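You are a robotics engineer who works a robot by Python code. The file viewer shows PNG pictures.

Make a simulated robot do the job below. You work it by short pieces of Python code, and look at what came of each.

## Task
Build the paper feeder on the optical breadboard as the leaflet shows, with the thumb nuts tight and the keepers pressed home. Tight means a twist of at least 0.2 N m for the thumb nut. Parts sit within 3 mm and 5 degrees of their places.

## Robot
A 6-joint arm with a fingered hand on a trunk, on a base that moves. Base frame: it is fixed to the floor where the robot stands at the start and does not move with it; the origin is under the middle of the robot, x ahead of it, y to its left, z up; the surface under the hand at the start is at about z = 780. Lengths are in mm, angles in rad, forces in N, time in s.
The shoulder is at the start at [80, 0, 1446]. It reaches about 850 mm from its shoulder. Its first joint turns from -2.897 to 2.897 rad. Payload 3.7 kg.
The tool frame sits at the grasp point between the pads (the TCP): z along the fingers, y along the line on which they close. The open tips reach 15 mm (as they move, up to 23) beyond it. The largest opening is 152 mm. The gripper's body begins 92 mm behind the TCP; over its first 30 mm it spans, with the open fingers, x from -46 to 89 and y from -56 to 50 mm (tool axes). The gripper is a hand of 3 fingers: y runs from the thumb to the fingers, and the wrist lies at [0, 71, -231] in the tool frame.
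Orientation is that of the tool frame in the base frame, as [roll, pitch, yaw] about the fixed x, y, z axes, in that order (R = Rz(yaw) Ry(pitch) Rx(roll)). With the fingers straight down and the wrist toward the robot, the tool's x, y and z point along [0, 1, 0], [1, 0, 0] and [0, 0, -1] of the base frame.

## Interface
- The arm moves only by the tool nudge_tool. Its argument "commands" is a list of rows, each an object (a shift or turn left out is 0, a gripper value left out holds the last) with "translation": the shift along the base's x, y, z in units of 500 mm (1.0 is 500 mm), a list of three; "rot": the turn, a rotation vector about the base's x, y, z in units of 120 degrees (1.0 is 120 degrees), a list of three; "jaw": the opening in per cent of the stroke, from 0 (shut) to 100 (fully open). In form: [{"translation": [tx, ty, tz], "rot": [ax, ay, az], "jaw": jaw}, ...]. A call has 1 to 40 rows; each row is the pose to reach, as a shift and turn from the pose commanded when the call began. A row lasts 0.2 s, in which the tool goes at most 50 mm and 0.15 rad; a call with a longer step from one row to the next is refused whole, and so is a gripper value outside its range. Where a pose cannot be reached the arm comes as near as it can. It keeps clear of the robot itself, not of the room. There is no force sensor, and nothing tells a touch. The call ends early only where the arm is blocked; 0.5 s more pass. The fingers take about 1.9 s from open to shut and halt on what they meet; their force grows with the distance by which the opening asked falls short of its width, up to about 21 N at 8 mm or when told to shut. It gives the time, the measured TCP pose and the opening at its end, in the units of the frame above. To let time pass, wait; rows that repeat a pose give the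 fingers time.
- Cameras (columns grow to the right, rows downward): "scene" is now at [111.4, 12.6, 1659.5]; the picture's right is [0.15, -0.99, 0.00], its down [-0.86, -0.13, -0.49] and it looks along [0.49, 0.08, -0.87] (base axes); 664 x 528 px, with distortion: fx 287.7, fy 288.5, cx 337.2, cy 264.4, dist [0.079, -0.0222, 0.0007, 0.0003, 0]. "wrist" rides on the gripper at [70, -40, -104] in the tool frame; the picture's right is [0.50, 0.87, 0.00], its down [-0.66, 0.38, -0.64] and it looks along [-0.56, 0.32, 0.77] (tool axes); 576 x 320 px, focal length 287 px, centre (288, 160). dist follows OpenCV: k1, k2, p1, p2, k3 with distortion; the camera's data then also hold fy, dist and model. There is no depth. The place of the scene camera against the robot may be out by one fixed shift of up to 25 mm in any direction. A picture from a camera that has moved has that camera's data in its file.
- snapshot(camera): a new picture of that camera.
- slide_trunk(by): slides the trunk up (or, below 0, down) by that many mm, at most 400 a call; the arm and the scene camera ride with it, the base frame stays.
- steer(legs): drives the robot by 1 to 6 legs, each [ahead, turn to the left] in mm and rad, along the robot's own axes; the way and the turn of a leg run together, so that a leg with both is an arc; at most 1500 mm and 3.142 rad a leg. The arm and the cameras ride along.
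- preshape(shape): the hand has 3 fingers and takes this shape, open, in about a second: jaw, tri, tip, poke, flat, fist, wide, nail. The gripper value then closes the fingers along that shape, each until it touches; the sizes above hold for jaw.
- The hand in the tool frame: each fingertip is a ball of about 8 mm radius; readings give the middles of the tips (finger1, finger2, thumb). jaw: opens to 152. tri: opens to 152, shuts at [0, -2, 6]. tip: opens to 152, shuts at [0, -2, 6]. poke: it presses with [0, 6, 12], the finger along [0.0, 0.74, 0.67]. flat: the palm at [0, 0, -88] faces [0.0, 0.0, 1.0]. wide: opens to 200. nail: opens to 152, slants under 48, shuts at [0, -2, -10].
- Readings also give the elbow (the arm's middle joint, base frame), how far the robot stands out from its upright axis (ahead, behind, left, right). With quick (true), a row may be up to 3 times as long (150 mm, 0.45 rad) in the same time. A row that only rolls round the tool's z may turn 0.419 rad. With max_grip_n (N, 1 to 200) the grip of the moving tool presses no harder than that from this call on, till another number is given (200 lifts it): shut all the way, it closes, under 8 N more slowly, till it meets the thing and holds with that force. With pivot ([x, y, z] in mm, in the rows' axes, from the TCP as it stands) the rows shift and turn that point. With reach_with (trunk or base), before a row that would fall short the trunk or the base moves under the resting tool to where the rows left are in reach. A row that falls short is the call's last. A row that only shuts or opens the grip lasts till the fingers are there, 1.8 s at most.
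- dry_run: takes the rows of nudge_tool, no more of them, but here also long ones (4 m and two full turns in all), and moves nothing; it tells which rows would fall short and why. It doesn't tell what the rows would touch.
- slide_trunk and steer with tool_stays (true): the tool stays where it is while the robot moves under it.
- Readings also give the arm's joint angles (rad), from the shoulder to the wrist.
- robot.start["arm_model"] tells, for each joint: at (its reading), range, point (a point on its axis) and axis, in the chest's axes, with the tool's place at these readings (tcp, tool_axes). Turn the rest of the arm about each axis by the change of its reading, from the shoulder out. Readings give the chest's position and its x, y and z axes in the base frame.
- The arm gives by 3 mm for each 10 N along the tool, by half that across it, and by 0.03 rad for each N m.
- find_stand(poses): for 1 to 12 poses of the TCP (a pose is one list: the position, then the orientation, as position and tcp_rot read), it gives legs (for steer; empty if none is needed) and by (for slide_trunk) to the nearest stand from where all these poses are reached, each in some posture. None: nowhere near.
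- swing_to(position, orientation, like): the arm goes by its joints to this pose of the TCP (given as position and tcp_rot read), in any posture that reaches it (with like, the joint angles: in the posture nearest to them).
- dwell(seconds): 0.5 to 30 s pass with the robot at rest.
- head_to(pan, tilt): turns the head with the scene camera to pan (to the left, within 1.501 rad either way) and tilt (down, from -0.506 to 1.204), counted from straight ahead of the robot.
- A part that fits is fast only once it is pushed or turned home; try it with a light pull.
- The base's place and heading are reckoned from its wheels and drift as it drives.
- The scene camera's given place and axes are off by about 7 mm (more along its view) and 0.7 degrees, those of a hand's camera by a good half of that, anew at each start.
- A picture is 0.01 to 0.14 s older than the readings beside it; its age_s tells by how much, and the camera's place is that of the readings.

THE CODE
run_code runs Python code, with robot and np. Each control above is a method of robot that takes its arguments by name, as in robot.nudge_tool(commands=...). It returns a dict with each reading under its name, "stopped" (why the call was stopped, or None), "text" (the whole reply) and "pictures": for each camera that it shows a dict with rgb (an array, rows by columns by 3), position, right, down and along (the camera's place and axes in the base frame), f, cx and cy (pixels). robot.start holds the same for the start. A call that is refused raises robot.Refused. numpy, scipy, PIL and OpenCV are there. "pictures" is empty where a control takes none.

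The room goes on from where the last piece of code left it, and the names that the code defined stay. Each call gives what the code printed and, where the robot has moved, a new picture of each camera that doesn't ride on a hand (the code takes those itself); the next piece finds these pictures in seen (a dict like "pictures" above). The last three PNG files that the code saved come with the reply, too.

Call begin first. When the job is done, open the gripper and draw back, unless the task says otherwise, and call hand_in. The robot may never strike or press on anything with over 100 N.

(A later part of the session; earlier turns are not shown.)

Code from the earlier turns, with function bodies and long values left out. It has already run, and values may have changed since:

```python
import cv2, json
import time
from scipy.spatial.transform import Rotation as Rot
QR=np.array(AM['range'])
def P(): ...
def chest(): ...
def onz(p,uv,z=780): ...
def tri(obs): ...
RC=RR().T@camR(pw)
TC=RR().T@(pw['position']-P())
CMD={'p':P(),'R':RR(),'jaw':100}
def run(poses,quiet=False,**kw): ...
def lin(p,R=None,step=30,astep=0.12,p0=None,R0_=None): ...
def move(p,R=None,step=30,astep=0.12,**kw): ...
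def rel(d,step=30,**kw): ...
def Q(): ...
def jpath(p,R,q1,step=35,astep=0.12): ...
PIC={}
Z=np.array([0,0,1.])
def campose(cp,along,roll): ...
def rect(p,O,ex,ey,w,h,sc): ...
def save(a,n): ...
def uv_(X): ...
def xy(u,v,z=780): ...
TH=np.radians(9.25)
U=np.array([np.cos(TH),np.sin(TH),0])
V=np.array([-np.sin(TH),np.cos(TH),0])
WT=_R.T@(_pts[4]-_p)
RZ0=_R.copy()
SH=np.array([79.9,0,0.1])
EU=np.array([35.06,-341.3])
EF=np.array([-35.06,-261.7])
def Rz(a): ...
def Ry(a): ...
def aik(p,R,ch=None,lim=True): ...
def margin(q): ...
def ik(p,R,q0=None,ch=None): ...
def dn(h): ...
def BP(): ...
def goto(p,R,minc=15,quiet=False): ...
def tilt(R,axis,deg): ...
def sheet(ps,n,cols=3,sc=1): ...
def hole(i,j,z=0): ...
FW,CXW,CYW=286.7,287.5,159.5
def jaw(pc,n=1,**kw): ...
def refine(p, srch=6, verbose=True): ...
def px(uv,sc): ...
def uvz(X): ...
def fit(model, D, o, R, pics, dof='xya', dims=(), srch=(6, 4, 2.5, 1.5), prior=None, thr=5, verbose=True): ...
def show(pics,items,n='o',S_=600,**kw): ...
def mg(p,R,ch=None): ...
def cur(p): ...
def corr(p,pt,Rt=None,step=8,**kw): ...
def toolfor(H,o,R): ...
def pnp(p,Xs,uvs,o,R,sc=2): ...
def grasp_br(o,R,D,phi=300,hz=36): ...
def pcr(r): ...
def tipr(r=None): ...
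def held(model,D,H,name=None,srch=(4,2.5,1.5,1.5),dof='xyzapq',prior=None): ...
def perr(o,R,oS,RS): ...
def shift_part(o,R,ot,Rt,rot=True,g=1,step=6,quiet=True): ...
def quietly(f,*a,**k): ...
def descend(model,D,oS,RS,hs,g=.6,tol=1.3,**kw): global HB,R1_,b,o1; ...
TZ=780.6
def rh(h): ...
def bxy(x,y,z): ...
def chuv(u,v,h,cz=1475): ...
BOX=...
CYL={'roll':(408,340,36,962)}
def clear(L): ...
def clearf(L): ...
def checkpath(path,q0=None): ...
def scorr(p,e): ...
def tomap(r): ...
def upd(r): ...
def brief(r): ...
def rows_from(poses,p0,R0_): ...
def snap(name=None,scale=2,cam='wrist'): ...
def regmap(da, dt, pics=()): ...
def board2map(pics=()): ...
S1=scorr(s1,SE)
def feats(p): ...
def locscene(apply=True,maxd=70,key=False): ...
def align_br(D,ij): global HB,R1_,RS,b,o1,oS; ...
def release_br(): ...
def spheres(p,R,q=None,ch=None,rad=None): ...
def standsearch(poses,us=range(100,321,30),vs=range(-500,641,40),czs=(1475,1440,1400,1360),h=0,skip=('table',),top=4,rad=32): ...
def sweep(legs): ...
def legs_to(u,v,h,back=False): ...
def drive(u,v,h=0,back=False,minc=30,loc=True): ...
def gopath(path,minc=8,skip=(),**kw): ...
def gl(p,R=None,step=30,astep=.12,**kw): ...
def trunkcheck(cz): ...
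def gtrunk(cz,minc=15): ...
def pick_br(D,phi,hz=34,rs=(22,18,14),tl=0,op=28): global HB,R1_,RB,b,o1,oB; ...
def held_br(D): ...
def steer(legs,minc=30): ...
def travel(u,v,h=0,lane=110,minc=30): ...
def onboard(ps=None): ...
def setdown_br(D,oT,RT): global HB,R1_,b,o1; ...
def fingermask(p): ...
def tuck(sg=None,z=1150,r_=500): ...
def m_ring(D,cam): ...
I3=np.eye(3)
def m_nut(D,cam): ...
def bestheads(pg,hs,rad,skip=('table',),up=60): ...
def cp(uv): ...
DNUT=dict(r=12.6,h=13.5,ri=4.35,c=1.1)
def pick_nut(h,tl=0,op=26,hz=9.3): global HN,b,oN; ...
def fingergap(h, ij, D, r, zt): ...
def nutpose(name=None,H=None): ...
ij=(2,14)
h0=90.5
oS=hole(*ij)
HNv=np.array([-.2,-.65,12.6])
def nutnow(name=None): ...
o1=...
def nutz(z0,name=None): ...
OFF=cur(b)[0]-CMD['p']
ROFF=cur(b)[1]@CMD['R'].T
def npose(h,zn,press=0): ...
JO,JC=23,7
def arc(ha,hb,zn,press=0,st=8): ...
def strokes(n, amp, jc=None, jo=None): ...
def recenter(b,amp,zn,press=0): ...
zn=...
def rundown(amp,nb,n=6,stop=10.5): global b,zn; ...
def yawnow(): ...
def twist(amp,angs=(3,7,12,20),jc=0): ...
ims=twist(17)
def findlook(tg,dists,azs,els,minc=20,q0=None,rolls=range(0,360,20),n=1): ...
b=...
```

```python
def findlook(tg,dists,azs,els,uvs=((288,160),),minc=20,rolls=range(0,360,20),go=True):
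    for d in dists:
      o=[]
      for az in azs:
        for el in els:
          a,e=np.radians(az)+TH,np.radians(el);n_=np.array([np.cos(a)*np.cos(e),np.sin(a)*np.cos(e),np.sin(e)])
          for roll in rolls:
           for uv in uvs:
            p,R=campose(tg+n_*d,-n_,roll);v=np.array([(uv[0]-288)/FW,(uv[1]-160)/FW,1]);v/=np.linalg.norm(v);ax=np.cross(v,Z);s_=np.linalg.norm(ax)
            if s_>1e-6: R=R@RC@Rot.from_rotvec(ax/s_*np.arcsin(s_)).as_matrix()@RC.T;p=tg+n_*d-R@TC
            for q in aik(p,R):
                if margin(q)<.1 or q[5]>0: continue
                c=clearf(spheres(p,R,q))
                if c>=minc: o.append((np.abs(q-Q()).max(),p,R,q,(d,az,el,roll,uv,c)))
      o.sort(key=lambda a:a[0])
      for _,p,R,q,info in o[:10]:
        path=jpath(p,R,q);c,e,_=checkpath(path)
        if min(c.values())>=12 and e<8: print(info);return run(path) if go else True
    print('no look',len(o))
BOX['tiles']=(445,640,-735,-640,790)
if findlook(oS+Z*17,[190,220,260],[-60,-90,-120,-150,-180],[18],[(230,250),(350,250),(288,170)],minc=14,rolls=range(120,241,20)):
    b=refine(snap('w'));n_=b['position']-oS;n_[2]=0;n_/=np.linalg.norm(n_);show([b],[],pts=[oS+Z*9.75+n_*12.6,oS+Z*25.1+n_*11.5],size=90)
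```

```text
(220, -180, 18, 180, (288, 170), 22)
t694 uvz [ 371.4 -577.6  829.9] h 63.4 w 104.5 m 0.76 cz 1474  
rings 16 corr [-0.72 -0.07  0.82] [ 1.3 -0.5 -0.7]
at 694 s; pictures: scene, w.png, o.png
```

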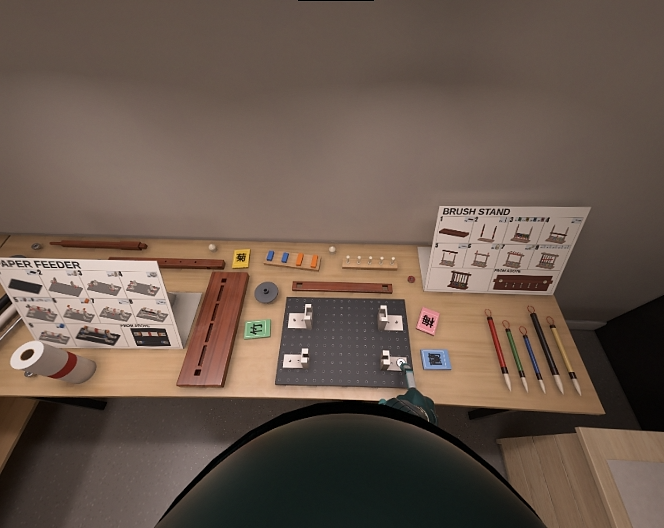

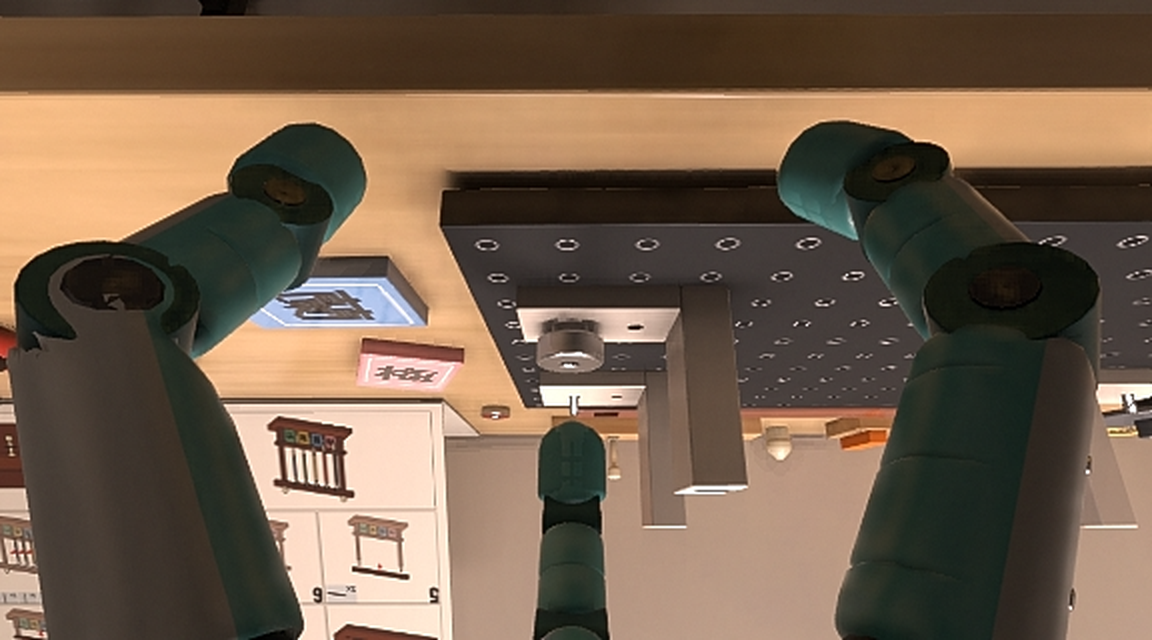

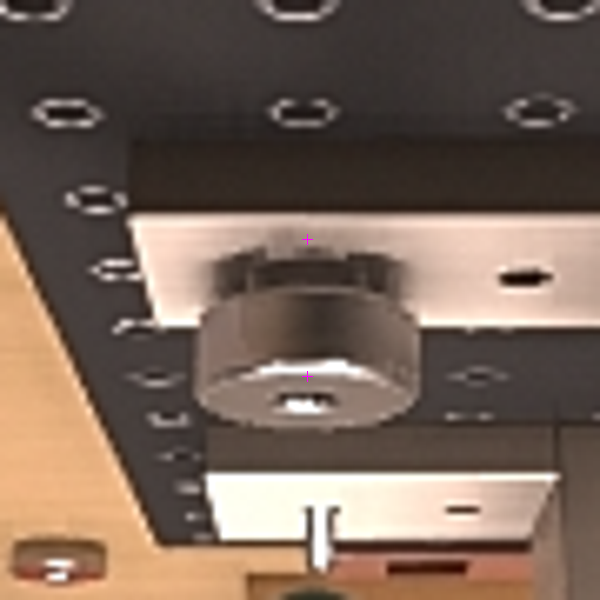

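```python
move(CMD['p']+Z*110);jaw(30);goto(xy(470,-450,1000),dn(130));tuck()
CYL['roll']=(415,342,34,968);BOX['rack']=(405,672,553,752,815);CYL['F2']=(760,737,41,815);CYL['F1']=(678,-146,41,815)
NUTS={'N2':onz(S1,(182,320),TZ+13)-Z*13,'N3':onz(PIC['a3'],px((299,258),2),TZ+14)-Z*14,'N4':onz(PIC['a1'],px((749,85),2),TZ+14)-Z*14}
def graspsearch(o,hz,rad,hs,tls=(0,),us=(110,180,240,290),vs=range(200,600,50),czs=(1475,1430,1390,1350),up=60,top=5):
    res=[]
    for h in hs:
      for tl in tls:
        R=tilt(dn(h),V,-tl);pg=o+Z*hz-R[:,2]*6
        c=clear(spheres(pg,R,None,None,rad));c.pop('table')
        if min(c.values())<4: continue
        for x in standsearch([(pg,R),(pg+Z*up,R)],us,vs,czs,top=1,rad=rad): res.append((round(x[0]+min(min(c.values()),20)),h,tl)+x[1:])
    res.sort(key=lambda a:-a[0])
    for x in res[:top]: print(x)
for k,o in NUTS.items():
    print(k,uvz(o).round(0));graspsearch(o,10,26,list(range(-170,-59,15))+list(range(70,171,15)),(0,) if k!='N4' else(0,10),top=4)
```

```text
t696 uvz [ 368.2 -577.2  941.1] h 63.4 w 104.5 m 0.39 cz 1474  
t700 uvz [ 469.1 -446.7  999.2] h 130.2 w 44.8 m 0.37 cz 1474  
t702 uvz [ 601.2 -402.4 1148.2] h 145.6 w 45.0 m 0.08 cz 1474  
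N2 [409. 475. 781.]
(78, -140, 0, 110, 400, 1475, np.float64(0.54), {'leaf': 36, 'rack': 35, 'roll': 33})
(78, 100, 0, 110, 450, 1475, np.float64(0.31), {'leaf': 37, 'rack': 35, 'roll': 33})
(77, -155, 0, 110, 200, 1475, np.float64(0.58), {'leaf': 32, 'rack': 46, 'roll': 33})
(77, 85, 0, 110, 500, 1475, np.float64(0.29), {'leaf': 32, 'rack': 46, 'roll': 33})
N3 [779. 465. 781.]
N4 [840. 714. 781.]
at 702 s; pictures: scene
```

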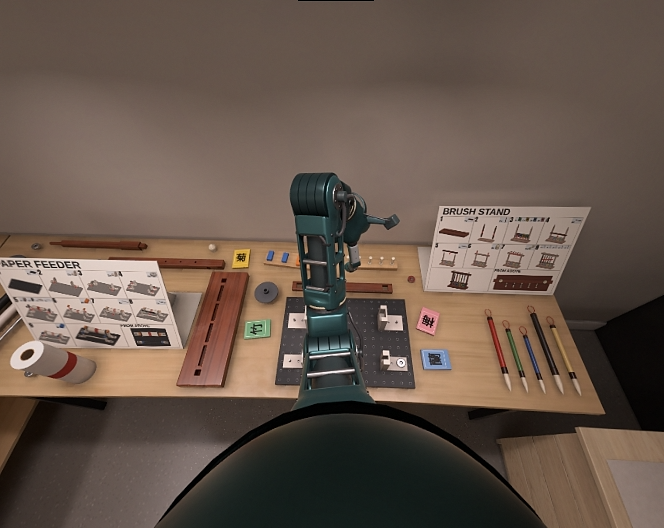

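```python
for k in('N3','N4'):
    o=NUTS[k]
    for tl in(0,10):
        s=[]
        for h in list(range(-180,180,10)):
            R=tilt(dn(h),V,-tl);c=clear(spheres(o+Z*10-R[:,2]*6,R,None,None,25));c.pop('table');kk=min(c,key=c.get);s.append('%d:%s%d'%(h,kk[-2:],c[kk]))
        print(k,tl,' '.join(s))
```

```text
N3 0 -180:rA-1 -170:rA-8 -160:rA-11 -150:rA-11 -140:rA-11 -130:rA-11 -120:rA-11 -110:rA-5 -100:rB-5 -90:rB-4 -80:rB-2 -70:rB2 -60:rA-1 -50:rA-8 -40:rA-11 -30:rA-11 -20:rA-11 -10:rA-11 0:ll-11 10:ll-10 20:ll-7 30:rB-4 40:rB-2 50:rB2 60:rA-1 70:rA-8 80:rA-11 90:rA-11 100:rA-11 110:rA-11 120:rA-11 130:rA-5 140:rB-5 150:rB-4 160:rB-2 170:rB2
N3 10 -180:af-17 -170:af-17 -160:af-14 -150:rA-11 -140:rA-11 -130:rA-11 -120:rA-11 -110:rB-11 -100:rB-11 -90:rB-11 -80:rB-7 -70:rB-2 -60:rA-1 -50:rA-5 -40:rA-11 -30:rA-11 -20:rA-11 -10:rA-11 0:rA-11 10:rB-11 20:rB-11 30:rB-11 40:rB-7 50:rB-2 60:rA-1 70:rA-5 80:rA-11 90:rA-11 100:rA-11 110:rA-11 120:rA-11 130:rB-11 140:rB-11 150:rB-11 160:af-14 170:af-17
N4 0 -180:ll-10 -170:ll-22 -160:ll-32 -150:ll-40 -140:ll-47 -130:ll-50 -120:ll-52 -110:ll-50 -100:ll-47 -90:ll-40 -80:ll-32 -70:ll-26 -60:ll-37 -50:ll-47 -40:ll-56 -30:ll-63 -20:ll-68 -10:ll-71 0:ll-72 10:ll-71 20:ll-68 30:ll-63 40:ll-56 50:ll-47 60:ll-37 70:ll-26 80:ll-14 90:F2-8 100:F2-10 110:F2-10 120:F2-7 130:F2-3 140:ll2 150:ll-3 160:ll-7 170:ll-9
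N4 10 -180:ll-1 -170:F2-6 -160:ll-10 -150:ll-19 -140:ll-25 -130:ll-29 -120:ll-30 -110:ll-29 -100:ll-25 -90:ll-19 -80:ll-11 -70:ll0 -60:ll-1 -50:F2-6 -40:ll-14 -30:ll-21 -20:ll-26 -10:ll-29 0:ll-30 10:ll-29 20:ll-26 30:ll-21 40:ll-14 50:ll-5 60:ll-1 70:F2-6 80:F2-9 90:F2-11 100:F2-11 110:F2-11 120:F2-11 130:F2-11 140:F2-3 150:F25 160:ll2 170:ll0
at 702 s; pictures: none, as the robot has not moved
```

```python
DNUT.update(h=14.3)
oN=NUTS['N2'].copy()
if travel(105,440) and gl(xy(440,500,1100),dn(125)) and gl(xy(405,490,1000),dn(105)) and gl(xy(405,480,900),dn(102)):
    b=snap();oN,_,_=fit(m_nut,DNUT,oN,I3,[b],'xy',srch=(10,6,4,2,1.5));pick_nut(102,hz=10.3)
```

```text
loc: inl 72 / 183 vspan -573.0 817.0 shift [-15.  -10.2] turn -1.04
base [107. 440.] -2.1
NOT RUN {'leaf': 90} 29.6
at 714 s; pictures: scene
```

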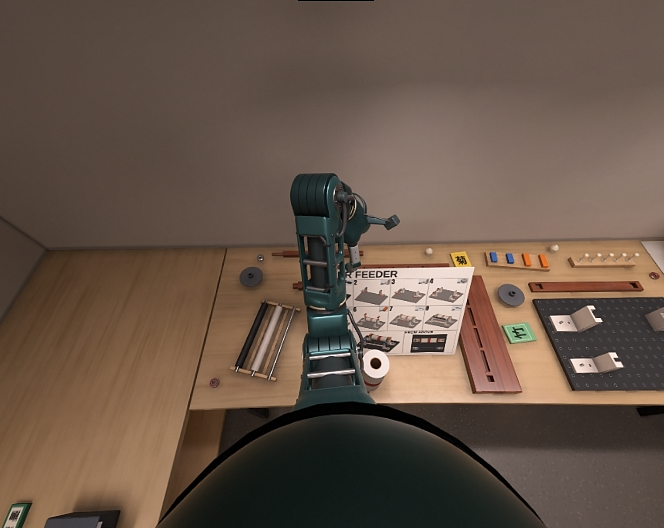

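```python
def afk(q,ch=None):
    c,C=ch if ch is not None else chest();M=C@Rz(-q[0]);M3=M@Ry(-(q[1]+q[3]))
    w=c+C@SH+M@Ry(-q[1])@[EU[0],0,EU[1]]+M3@[EF[0],0,EF[1]];R=M3@Rz(-q[4])@Ry(-q[5])@Rz(-q[6])@RZ0
    return w-R@WT,R
def fkw(q,ch=None): p,R=afk(q,ch);return p,R,None
def plan(q0,q1,minc=20,keep=None,iters=1500,seed=0):
    ch=chest();rg=np.random.default_rng(seed)
    def cl(q):
        p,R=afk(q,ch)
        if keep is not None and (R@keep[0])@keep[1]<np.cos(np.radians(keep[2])): return -99
        if abs(q[5])<.2: return -99
        if np.hypot(*(p-ch[0])[:2])<230: return -99
        return clearf(spheres(p,R,q,ch))
    c0,c1=cl(q0),cl(q1)
    def ok(q):
        need=min(minc,c0-1+40*np.abs(q-q0).max(),c1-1+40*np.abs(q-q1).max())
        return cl(q)>=need
    def free(a,b):
        n=int(np.abs((b-a)*[1,1,0,1,.6,.6,.4]).max()/.03)+1
        return all(ok(a+(b-a)*t) for t in rg.permutation(np.linspace(0,1,n+1)[1:]))
    if free(q0,q1): return [q0,q1]
    lo=np.maximum(np.minimum(q0,q1)-[.5,.5,0,.7,.7,.5,.7],QR[:,0]+.06);hi=np.minimum(np.maximum(q0,q1)+[.5,.6,0,.9,.7,.4,.7],QR[:,1]-.06);lo[2]=hi[2]=0
    A=[[q0],[-1]];B=[[q1],[-1]];flip=False
    for it in range(iters):
        x=rg.uniform(lo,hi);i=np.argmin(np.linalg.norm(np.array(A[0])-x,axis=1));d=x-A[0][i];x=A[0][i]+d*min(1,.5/np.linalg.norm(d))
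        if ok(x) and free(A[0][i],x):
            A[0].append(x);A[1].append(i);j=np.argmin(np.linalg.norm(np.array(B[0])-x,axis=1))
            if free(x,B[0][j]):
                def br(T,k):
                    o=[]
                    while k>=0: o.append(T[0][k]);k=T[1][k]
                    return o
                path=br(A,len(A[0])-1)[::-1]+br(B,j)
                if flip: path=path[::-1]
                for _ in range(40):
                    if len(path)<3: break
                    a,b_=sorted(rg.uniform(0,len(path)-1,2));ia,ib=int(a),int(b_)
                    if ia==ib: continue
                    qa=path[ia]+(path[ia+1]-path[ia])*(a-ia);qb=path[ib]+(path[ib+1]-path[ib])*(b_-ib)
                    if free(qa,qb): path=path[:ia+1]+[qa,qb]+path[ib+1:]
                return path
        A,B=B,A;flip=not flip
    return None
def go(p,R,minc=20,keep=None,step=35,astep=.11,quiet=False,qref=None):
    q0,e0=ik(CMD['p'],CMD['R']);bq=[q for q in aik(p,R) if q[5]<0] if qref is None else [ik(p,R,qref)[0]]
    if not bq: print('no ik',mg(p,R));return None
    q1=bq[0];cq=clearf(spheres(np.array(p),R,q1))
    if cq<3: print('goal blocked',{k:v for k,v in clear(spheres(np.array(p),R,q1)).items() if v<20});return None
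    qs=plan(q0,q1,minc,keep)
    if qs is None: print('no plan');return None
    out=[];last=(CMD['p'],CMD['R']);prev=last
    for a,b_ in zip(qs[:-1],qs[1:]):
        for t in np.linspace(0,1,int(np.abs(b_-a).max()/.01)+2)[1:]:
            d=afk(a+(b_-a)*t)
            if np.linalg.norm(d[0]-last[0])>step or Rot.from_matrix(d[1]@last[1].T).magnitude()>astep: out.append(d);last=d
    out.append((np.array(p,float),R));return run(out,quiet=quiet)
UP=lambda deg:(np.array([0,0,1.]),-Z,deg)
def tuck(sg=None,z=1150,r_=500,**kw):
    if sg is None: sg=-1 if Q()[6]>0 else 1
    return go(bxy(r_,0,z),rh(145*sg),**kw)
print(np.abs(afk(Q())[0]-P()).max())
if go(xy(405,480,900),dn(102),30):
    b=snap();oN,_,_=fit(m_nut,DNUT,oN,I3,[b],'xy',srch=(10,6,4,2,1.5));pick_nut(102,hz=10.3)
```

```text
2.0679765860209045
t716 uvz [403.9 478.  899.7] h 102.0 w 45.0 m 0.16 cz 1475  
fit n [57] med 0.37 uvz [409.66 481.84 780.6 ] yaw -9.25 zax [0. 0. 1.] {}
fit n [60] med 0.26 uvz [409.66 482.46 780.6 ] yaw -9.25 zax [0. 0. 1.] {}
fit n [59] med 0.29 uvz [410.26 482.24 780.6 ] yaw -9.25 zax [0. 0. 1.] {}
d [  0.2   0.3 -10.9]
t720 uvz [409.1 482.2 797.9] h 102.0 w 36.1 m 0.46 cz 1475  
[[21.7, 6.3], [20.9, 5.7], [21.4, 6.0]]
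[[17.1, 5.3], [17.9, 5.3], [18.7, 5.2]]
[[17.1, 5.3], [17.9, 5.3], [18.2, 5.2]]
fit n [48] med 0.25 uvz [411.17 484.19 829.  ] yaw -9.25 zax [0. 0. 1.] {}
[-1.8    0.817 16.299] [[17.1, 5.3], [17.9, 5.3], [18.2, 5.2]]
at 725 s; pictures: scene, w.png, o.png
```

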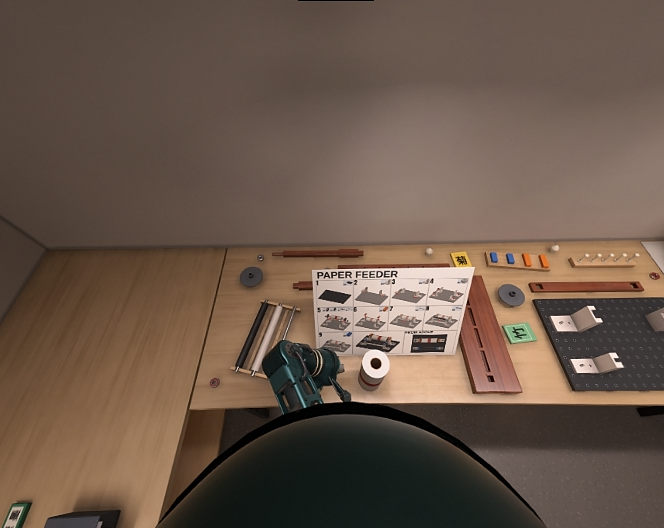

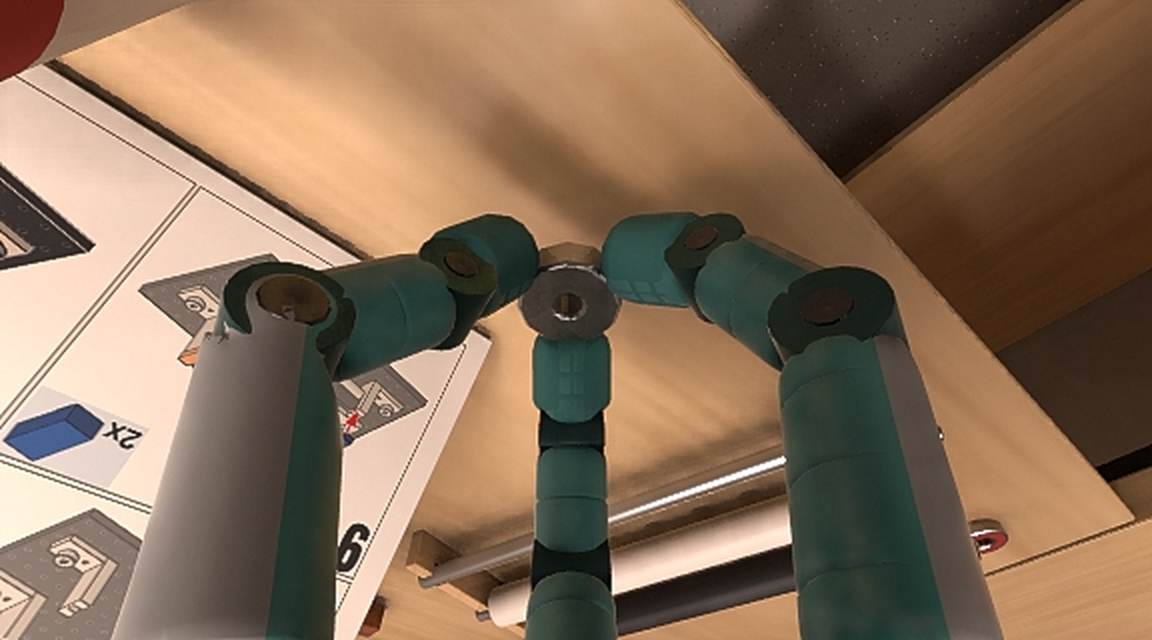

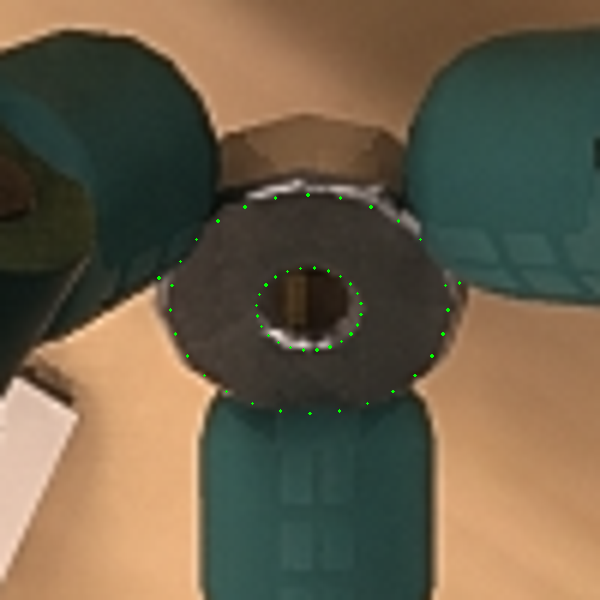

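```python
DNUT.update(h=13.5)
def start_nut(ij_,h_,amp):
    global ij,h0,oS,b,o1,HNv,OFF,ROFF,zn
    ij,h0=ij_,h_;oS=hole(*ij)
    if not go(xy(500,-415,960),dn(h0),25,quiet=True): return False
    onboard()
    if not(gl(oS+Z*110,dn(h0),quiet=True) and gl(oS+Z*45,dn(h0),15,minc=2,quiet=True)): return False
    b,o1,H=nutpose();HNv=H[0].copy();print('in hand',HNv.round(1));corr(b,cur(b)[0],dn(h0),quiet=True);b,o1=nutnow()
    for h in(26,24,22.5,21,19,17,15.5):
        d=(oS-o1)*.7;d[2]=oS[2]+h-o1[2];move(CMD['p']+d,None,3,quiet=True);b,o1=nutnow()
        if h==24: OFF=cur(b)[0]-CMD['p']
        if o1[2]-oS[2]-h>1.5: print('blocked at',h,uvz(o1)-uvz(oS));snap('w');return False
    OFF[:2]=(cur(b)[0]-CMD['p'])[:2];ROFF=cur(b)[1]@CMD['R'].T
    rel([0,0,-2.5],quiet=True);b,o2,H=nutpose();print('pressed: nut at',(uvz(o2)-uvz(oS)).round(1),'in hand',H[0].round(1))
    if o2[2]-oS[2]>17: snap('w');return False
    run(lin(CMD['p'],tilt(CMD['R'],Z,-amp)),quiet=True);jaw(JO);zn=15.6;run(arc(-amp,amp,zn),quiet=True)
    for k in range(4):
        jaw(JC);run([npose(amp,zn,3)]+arc(amp,-amp,zn,3),quiet=True);jaw(JO);run(arc(-amp,amp,zn),quiet=True)
    b,zn=nutz(zn);recenter(b,amp,zn);print('zn',zn);show([b],[(m_nut,DNUT,oS+Z*zn,I3)],size=200,S_=450);return True
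rel([0,0,40])
if tuck(minc=30) and travel(100,-410): ok=start_nut((7,14),90.5,10.5)
```

```text
t726 uvz [408.8 483.6 887.7] h 102.0 w 24.3 m 0.19 cz 1475  
t728 uvz [ 611.6  420.1 1151.6] h 142.8 w 24.3 m 0.08 cz 1475  
loc: inl 123 / 351 vspan -1002.0 847.0 shift [-6.7 -9.9] turn -1.24
base [ 105. -425.] 1.1
board shift [-3.2 -3.4 -0. ] 0.12 rings [62] med 0.04
in hand [ 0.1 -0.6 12.2]
pressed: nut at [-0.4 -0.2 16.1] in hand [ 0.1 -0.4 12. ]
zn 15.489839368681373
at 779 s; pictures: scene, o.png
```

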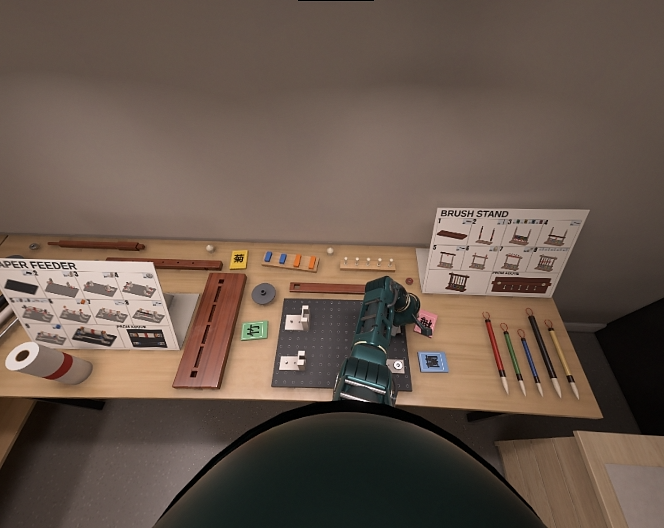

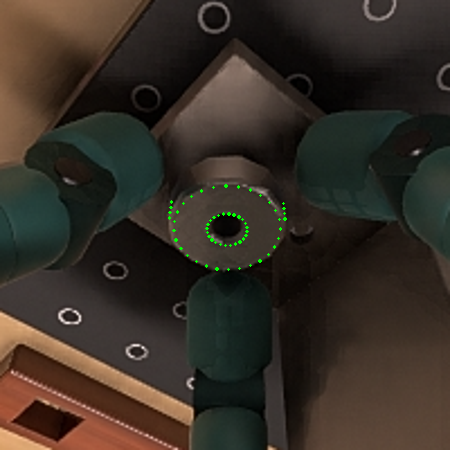

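```python
def strokes(n,amp,jc=None,jo=None):
    jc=JC if jc is None else jc;jo=JO if jo is None else jo;p,R=CMD['p'],CMD['R'];k=int(np.ceil(2*amp/23));rows=[]
    def ro(a): return R@Rz(np.radians(a))
    for i in range(n):
        rows+=[(p,R,jc)]+[(p,ro(2*amp*j/k),jc) for j in range(1,k+1)]+[(p,ro(2*amp),jo)]+[(p,ro(2*amp*j/k),jo) for j in range(k-1,-1,-1)]
    return run(rows,quiet=True)
t0=time.time();rundown(10.5,5,n=10);print(time.time()-t0)
```

```text
[np.float64(15.49), np.float64(14.88), np.float64(14.28), np.float64(13.81), np.float64(13.18), np.float64(12.73)]
121.14810228347778
at 887 s; pictures: scene, o.png
```

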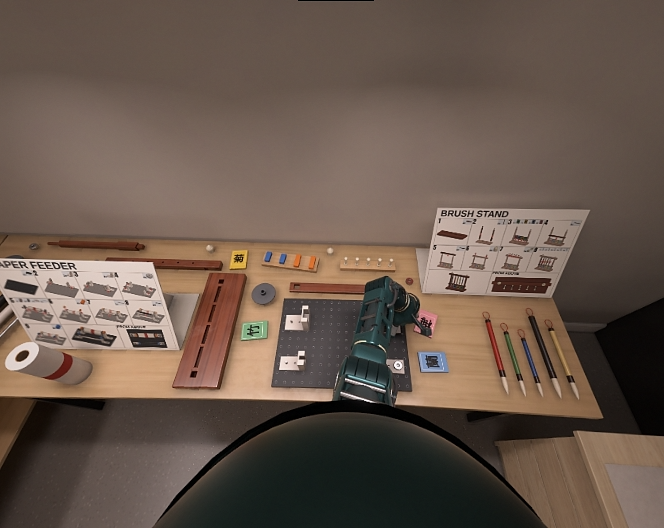

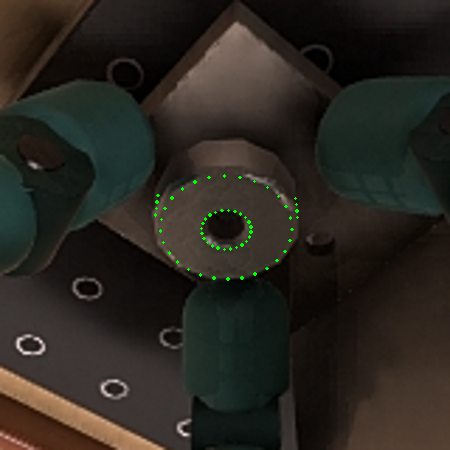

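```python
rundown(10.5,3,n=10)
for k in range(2): ims=twist(10.5,(4,9,14,19))
sheet([rect(c,oS+Z*25.1+U*20+V*20,-V,-U,40,40,7) for c in ims],'o2',6)
```

```text
[np.float64(12.73), np.float64(12.15), np.float64(11.67), np.float64(11.62)]
lag deg: start 0.04 [(4, np.float64(0.34)), (9, np.float64(0.81)), (14, np.float64(0.98)), (19, np.float64(0.53))] open 0.06 -> twist Nm 0.28 [[18.0, 4.3], [18.3, 6.3], [18.8, 6.1]]
lag deg: start -0.02 [(4, np.float64(0.33)), (9, np.float64(0.65)), (14, np.float64(0.58)), (19, np.float64(0.65))] open -0.08 -> twist Nm 0.42 [[17.0, 4.7], [18.0, 5.4], [18.8, 5.2]]
at 973 s; pictures: scene, o.png, o2.png
```

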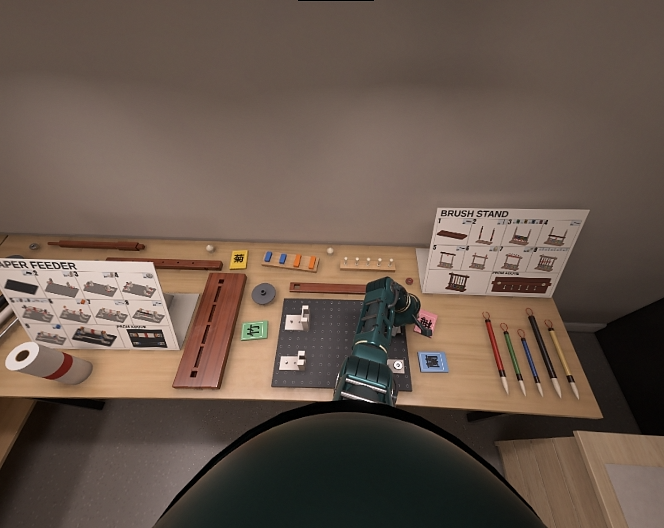

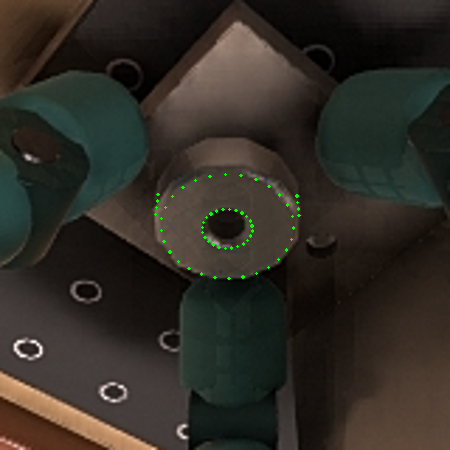

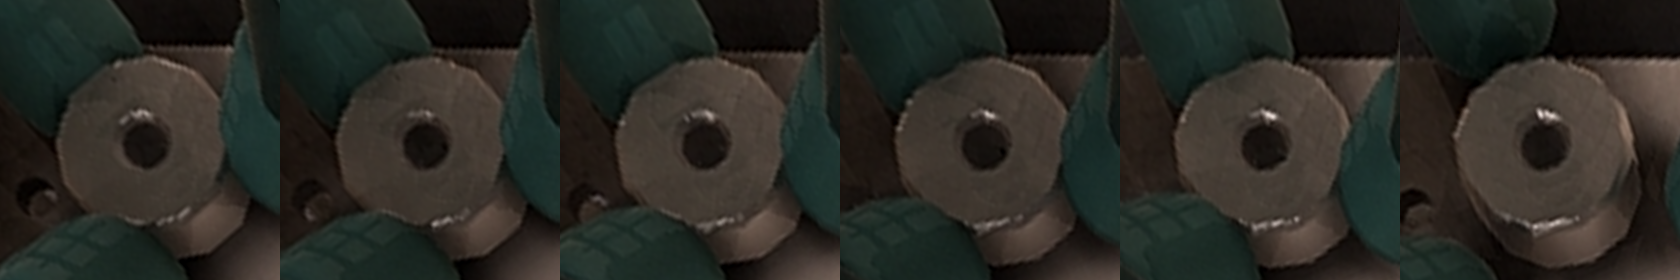

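```python
def leave_nut(): move(CMD['p'],dn(h0),quiet=True);rel([0,0,100],15,quiet=True);jaw(45)
leave_nut();tuck();travel(270,480)
VA=[]
for u,v,z,h in[(770,500,930,150),(770,560,900,130),(775,470,880,170)]:
    if go(xy(u,v,z),dn(h),25): VA.append(snap())
for i,p in enumerate(VA): save(cv2.resize(p['rgb'],None,fx=2,fy=2,interpolation=cv2.INTER_CUBIC),'a%d'%i)
```

```text
t979 uvz [ 608.1 -412.  1151.7] h 145.9 w 68.5 m 0.08 cz 1475  
loc: inl 51 / 190 vspan -279.0 760.0 shift [ -8.6 -13. ] turn -1.4
NOT DRIVEN {'wall': 62, 'leg': -1}
no ik -9
no ik -9
no ik -9
at 991 s; pictures: scene
```

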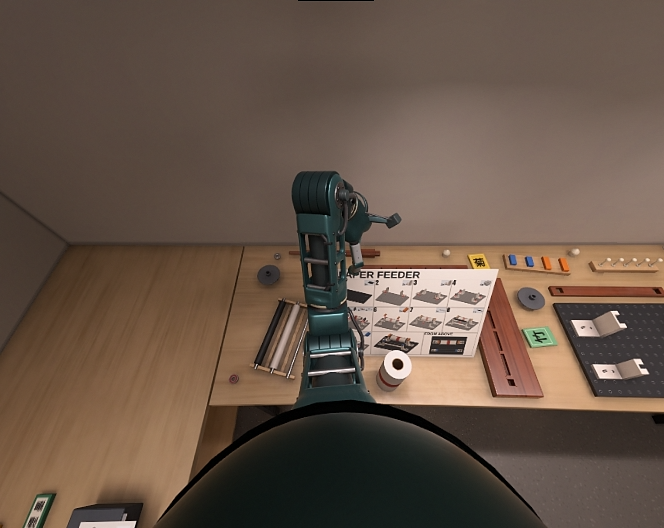

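```python
def stands(poses,us=range(180,321,20),vs=range(300,560,20),czs=(1475,1450,1425,1400,1375,1350,1325),rad=26,top=3):
    out=[]
    for u in us:
        out+=standsearch(poses,[u],[v for v in vs if np.hypot(u-400,v-790)>=372],czs,top=top,rad=rad)
    out.sort(key=lambda a:-a[0]);return out[:top]
def P2(o,hz,h,tl=0,up=60): R=tilt(dn(h),V,-tl);pg=o+Z*hz-R[:,2]*6;return [(pg,R),(pg+Z*up,R)]
for h in(170,165,-70): print('N3',h,stands(P2(NUTS['N3'],11,h)))
for h,tl in((150,10),(140,5),(140,10),(160,15)): print('N4',h,tl,stands(P2(NUTS['N4'],11,h,tl)))
for h in(140,110): print('F2',h,stands(P2(xy(760,737,TZ),22,h),rad=55))
```

```text
N3 170 [(14.0, 260, 300, 1475, np.float64(0.31), {'leaf': -11, 'barA': 2, 'barB': 2, 'barC': 11}), (11.0, 200, 400, 1450, np.float64(0.25), {'leaf': -14, 'barA': 2, 'barB': 2, 'barC': 11}), (11.0, 240, 360, 1475, np.float64(0.4), {'leaf': -14, 'barA': 2, 'barB': 2, 'barC': 11})]
N3 165 [(14.0, 240, 360, 1475, np.float64(0.31), {'leaf': -11, 'barA': 4, 'barB': 0, 'barC': 11}), (13.0, 260, 320, 1475, np.float64(0.43), {'leaf': -12, 'barA': 4, 'barB': 0, 'barC': 11}), (12.0, 220, 340, 1450, np.float64(0.33), {'leaf': -13, 'barA': 4, 'barB': 0, 'barC': 11})]
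N3 -70 [(61.0, 320, 340, 1475, np.float64(0.38), {'leaf': 40, 'wall': 36, 'barA': 2, 'barB': 2, 'barC': 11}), (61.0, 320, 360, 1475, np.float64(0.41), {'leaf': 39, 'wall': 36, 'barA': 2, 'barB': 2, 'barC': 11}), (61.0, 320, 380, 1475, np.float64(0.38), {'leaf': 39, 'wall': 36, 'barA': 2, 'barB': 2, 'barC': 11})]
N4 150 10 [(31.0, 240, 440, 1325, np.float64(0.27), {'wall': 6, 'barC': 11, 'F2': 5}), (31.0, 260, 420, 1325, np.float64(0.41), {'wall': 6, 'barC': 11, 'F2': 5}), (31.0, 260, 440, 1350, np.float64(0.29), {'wall': 6, 'barC': 11, 'F2': 5})]
N4 140 5 [(31.0, 300, 420, 1325, np.float64(0.51), {'wall': 6, 'barC': 4, 'F2': 0}), (31.0, 320, 400, 1325, np.float64(0.47), {'leaf': 37, 'wall': 6, 'barC': 4, 'F2': 0}), (31.0, 320, 420, 1350, np.float64(0.52), {'wall': 6, 'barC': 4, 'F2': 0})]
N4 140 10 [(36.0, 260, 440, 1325, np.float64(0.45), {'wall': 11, 'barC': 6, 'F2': -3}), (36.0, 280, 420, 1325, np.float64(0.51), {'wall': 11, 'barC': 6, 'F2': -3}), (36.0, 300, 400, 1325, np.float64(0.52), {'wall': 11, 'barC': 6, 'F2': -3})]
N4 160 15 [(32.0, 220, 440, 1325, np.float64(0.4), {'wall': 7, 'barC': 19, 'F2': 12}), (32.0, 220, 460, 1325, np.float64(0.61), {'wall': 7, 'barC': 19, 'F2': 12}), (32.0, 240, 420, 1325, np.float64(0.49), {'wall': 7, 'barC': 19, 'F2': 12})]
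F2 140 [(85.0, 200, 460, 1325, np.float64(0.33), {'barC': 33, 'rack': 18, 'F2': 5}), (85.0, 220, 440, 1325, np.float64(0.43), {'barC': 33, 'rack': 18, 'F2': 5}), (85.0, 220, 460, 1350, np.float64(0.39), {'barC': 33, 'rack': 18, 'F2': 5})]
F2 110 [(np.float64(65.07596878934234), 320, 420, 1350, np.float64(0.05), {'rack': 15, 'F2': 5})]
at 991 s; pictures: none, as the robot has not moved
```

```python
go(bxy(470,0,1130),rh(-145));drive(275,415,0)
print(stands(P2(NUTS['N3'],11,-70),us=[round(uv_(BP())[0])],vs=[round(uv_(BP())[1])],top=5))
gtrunk(1450);VA=[]
for u,v,z,h in[(770,520,900,-95),(775,470,880,-70),(770,420,890,-80)]:
    if go(xy(u,v,z),dn(h),25): VA.append(snap())
for i,p in enumerate(VA): save(cv2.resize(p['rgb'],None,fx=2,fy=2,interpolation=cv2.INTER_CUBIC),'a%d'%i)
```

```text
t1002 uvz [ 576.9  476.9 1129.5] h -146.1 w 68.5 m 0.08 cz 1474  
{'leaf': 75, 'wall': 53, 'column': 58, 'leg': 60}  loc: inl 56 / 137 vspan -410.0 747.0 shift [ 1.1 -0.7] turn -0.41
base [274. 420.] 0.3
[(np.float64(43.58646888660465), 274, 420, 1425, np.float64(0.24), {'leaf': 20, 'wall': 36, 'barA': 2, 'barB': 2, 'barC': 11}), (np.float64(9.200703235934853), 274, 420, 1400, np.float64(0.15), {'leaf': -6, 'wall': 36, 'barA': 2, 'barB': 2, 'barC': 11}), (np.float64(-19.41087572805089), 274, 420, 1375, np.float64(0.08), {'leaf': -27, 'wall': 36, 'barA': 2, 'barB': 2, 'barC': 11})]
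t1007 uvz [ 743.9  417.7 1105.5] h -144.6 w 68.5 m 0.09 cz 1454  
t1009 uvz [769.2 520.9 899.4] h -95.0 w 68.5 m 0.48 cz 1454  
t1010 uvz [775.1 469.4 881. ] h -69.8 w 68.5 m 0.25 cz 1454  
t1011 uvz [771.2 421.6 888.6] h -80.0 w 68.2 m 0.23 cz 1454
at 1011 s; pictures: scene, a0.png, a1.png, a2.png
```

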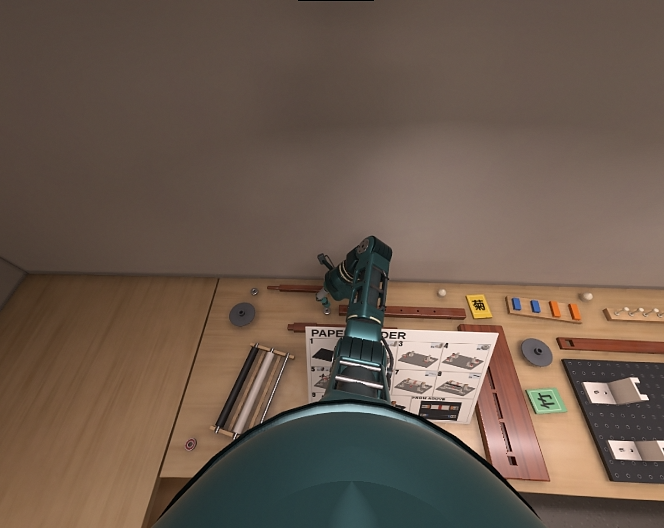

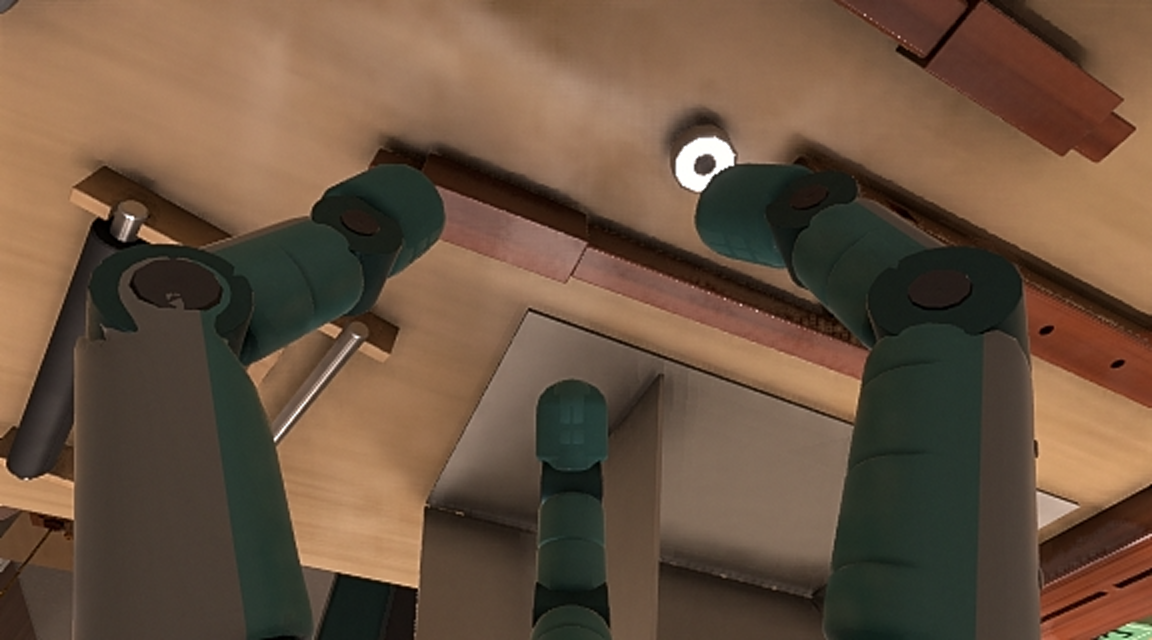

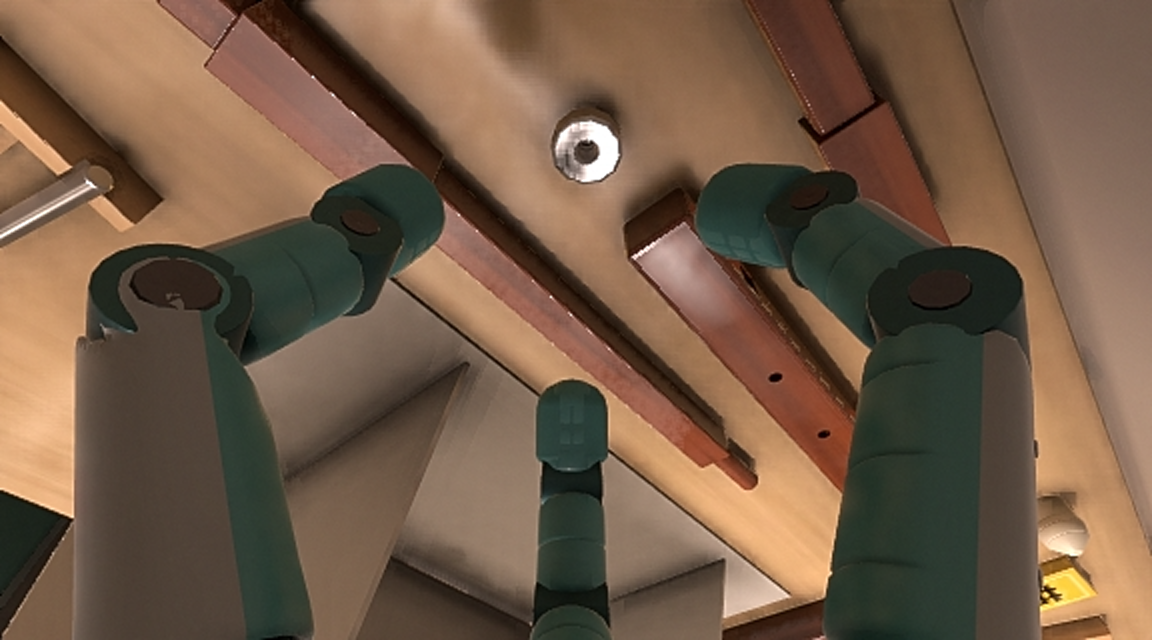

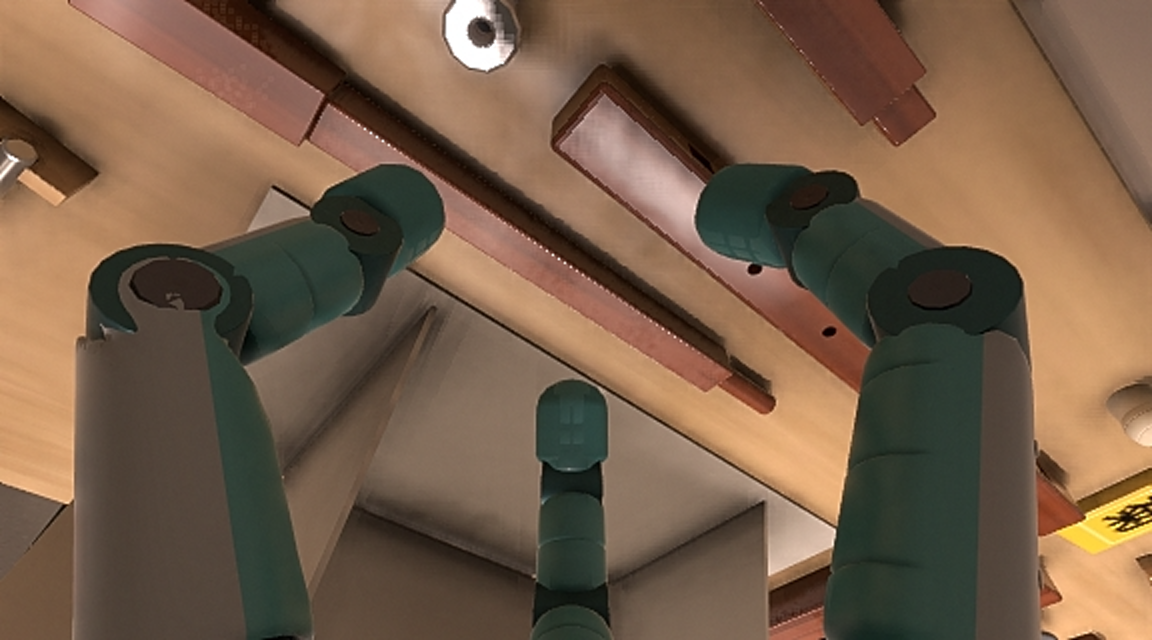

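```python
def T2(name,*obs):
    X,e=tri([(p,px(a,2)) for p,a in obs]);print(name,uvz(X).round(1),np.abs(e).max());return X
a0,a1_,a2=VA
Xn=T2('nut',(a0,(705,165)),(a1_,(587,152)),(a2,(481,32)))
T2('barA near top',(a1_,(631,258)),(a2,(557,147)));T2('barA far top',(a1_,(686,221)),(a2,(604,94)))
T2('barB step top',(a0,(587,245)),(a2,(327,99)));T2('barB end top',(a1_,(728,456)),(a2,(730,375)));T2('barC step',(a0,(927,68)),(a1_,(820,143)))
T2('base corner',(a0,(529,310)),(a2,(274,187)));T2('gusset',(a0,(661,373)),(a1_,(466,362)),(a2,(434,307)))
print('wall',uvz(onz(a1_,px((1085,400),2),TZ)),uvz(onz(a1_,px((985,95),2),TZ)))
```

```text
nut [783.2 469.7 800.5] 1.3
barA near top [772.3 429.9 810. ] 1.3
barA far top [796.1 429.1 808.6] 0.8
barB step top [735.6 497.5 806.8] 0.7
barB end top [736.7 295.4 805.6] 0.6
barC step [845.9 421.3 802.1] 0.7
base corner [677.5 501.  785.9] 0.6
gusset [667.2 419.5 787.8] 1.0
wall [895.897 182.769 780.6  ] [900.665 387.856 780.6  ]
at 1011 s; pictures: none, as the robot has not moved
```

```python
BOX['barA']=(770,799,20,432,811);BOX['barB']=(708,736,240,590,804);BOX['barC']=(845,872,330,675,803)
oN=onz(a1_,px((587,152),2),TZ+15)-Z*15;print(uvz(oN))
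c,C=chest()
for cz in(1450,1445,1440,1435,1430):
    ch=(c+Z*(cz-c[2]),C);pz=P2(oN,11,-72)[0];bq=aik(*pz,ch);print(cz,mg(*pz,ch),clear(spheres(*pz,bq[0],ch,25))['leaf'] if bq else None)
```

```text
[780.922 467.611 780.6  ]
1450 -9 None
1445 -9 None
1440 -9 None
1435 0.39 31
1430 0.48 23
at 1011 s; pictures: none, as the robot has not moved
```

```python
gl(xy(780,470,890),dn(-72));gtrunk(1430);print(chest()[0])
DNUT['h']=14.5;ok=pick_nut(-72,op=25,hz=11);DNUT['h']=13.5
```

```text
t1012 uvz [779.9 469.6 889.8] h -72.3 w 68.2 m 0.25 cz 1453  
t1013 uvz [780.1 469.6 867.5] h -72.3 w 68.2 m 0.24 cz 1428  
[ 204.865  455.58  1428.4  ]
fit n [60] med 0.24 uvz [780.33 468.81 780.6 ] yaw -9.25 zax [0. 0. 1.] {}
fit n [59] med 0.28 uvz [781.19 468.73 780.6 ] yaw -9.25 zax [0. 0. 1.] {}
d [ 0.9  0.  -7.7]
t1017 uvz [781.5 468.7 798.3] h -71.9 w 33.4 m 0.53 cz 1428  
[[18.5, 5.1], [20.7, 4.4], [20.3, 5.2]]
[[17.8, 4.1], [18.0, 3.4], [19.3, 5.0]]
[[17.8, 4.1], [18.0, 3.4], [19.3, 5.0]]
fit n [48] med 0.22 uvz [779.99 468.3  829.4 ] yaw -9.25 zax [0. 0. 1.] {}
[-0.678 -0.198 16.997] [[17.8, 4.1], [18.0, 3.4], [19.3, 5.0]]
at 1021 s; pictures: scene, w.png, o.png
```

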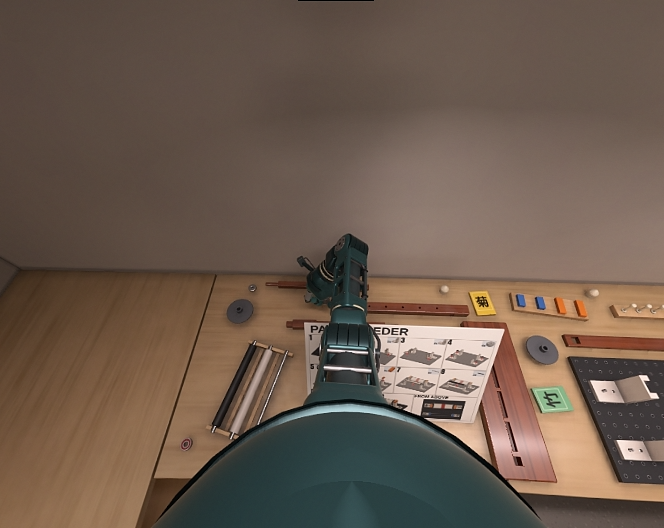

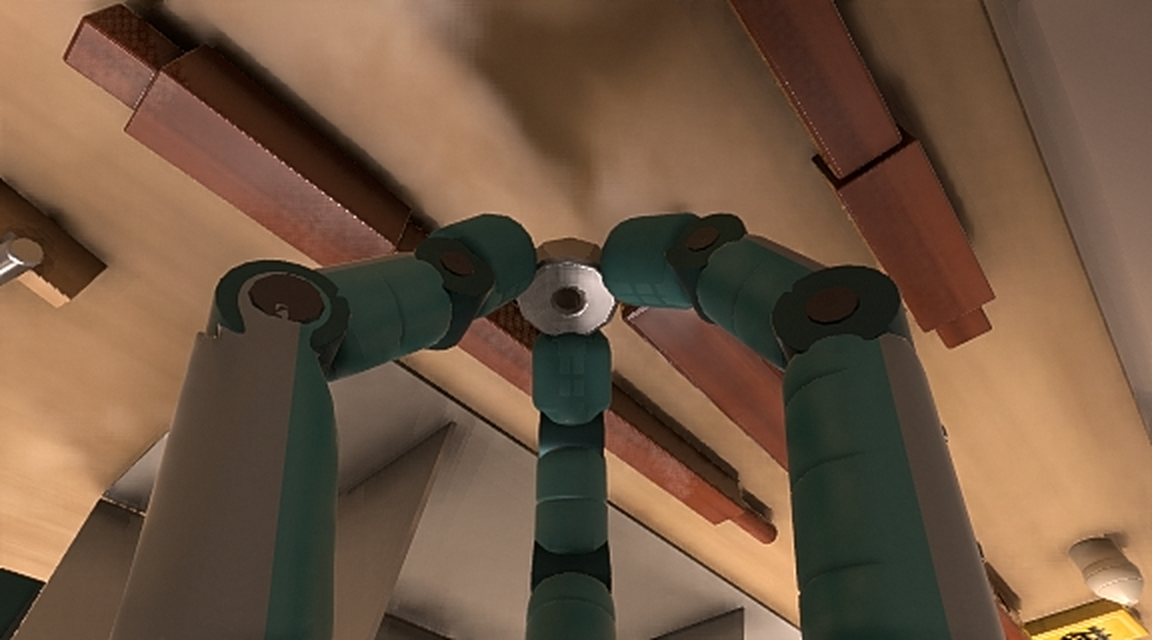

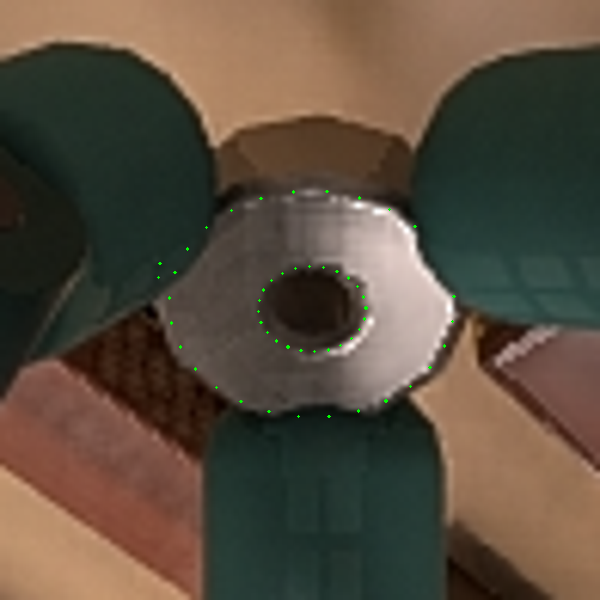

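```python
rel([0,0,30])
if gl(xy(775,500,1000),dn(-105)) and gtrunk(1475) and tuck(minc=30) and travel(100,-410): ok=start_nut((2,1),-89.5,17)
```

```text
t1022 uvz [778.8 467.  876.8] h -71.7 w 27.6 m 0.2 cz 1428  
t1023 uvz [775.5 500.1 999.2] h -104.9 w 27.6 m 0.2 cz 1428  
t1024 uvz [ 775.1  498.  1044.4] h -104.8 w 27.3 m 0.2 cz 1475  
t1026 uvz [ 776.4  420.1 1151.6] h -144.9 w 27.3 m 0.08 cz 1475  
loc: inl 139 / 352 vspan -968.0 325.0 shift [-2.5 -5.1] turn -0.88
base [  91. -431.] 0.6
board shift [-1.5 -2.8 -0. ] 0.17 rings [51] med 0.04
in hand [-0.  -0.1 15.3]
pressed: nut at [ 0.5 -0.  16.5] in hand [ 0.5 -0.2 13.4]
zn 15.466340757402463
at 1083 s; pictures: scene, o.png
```

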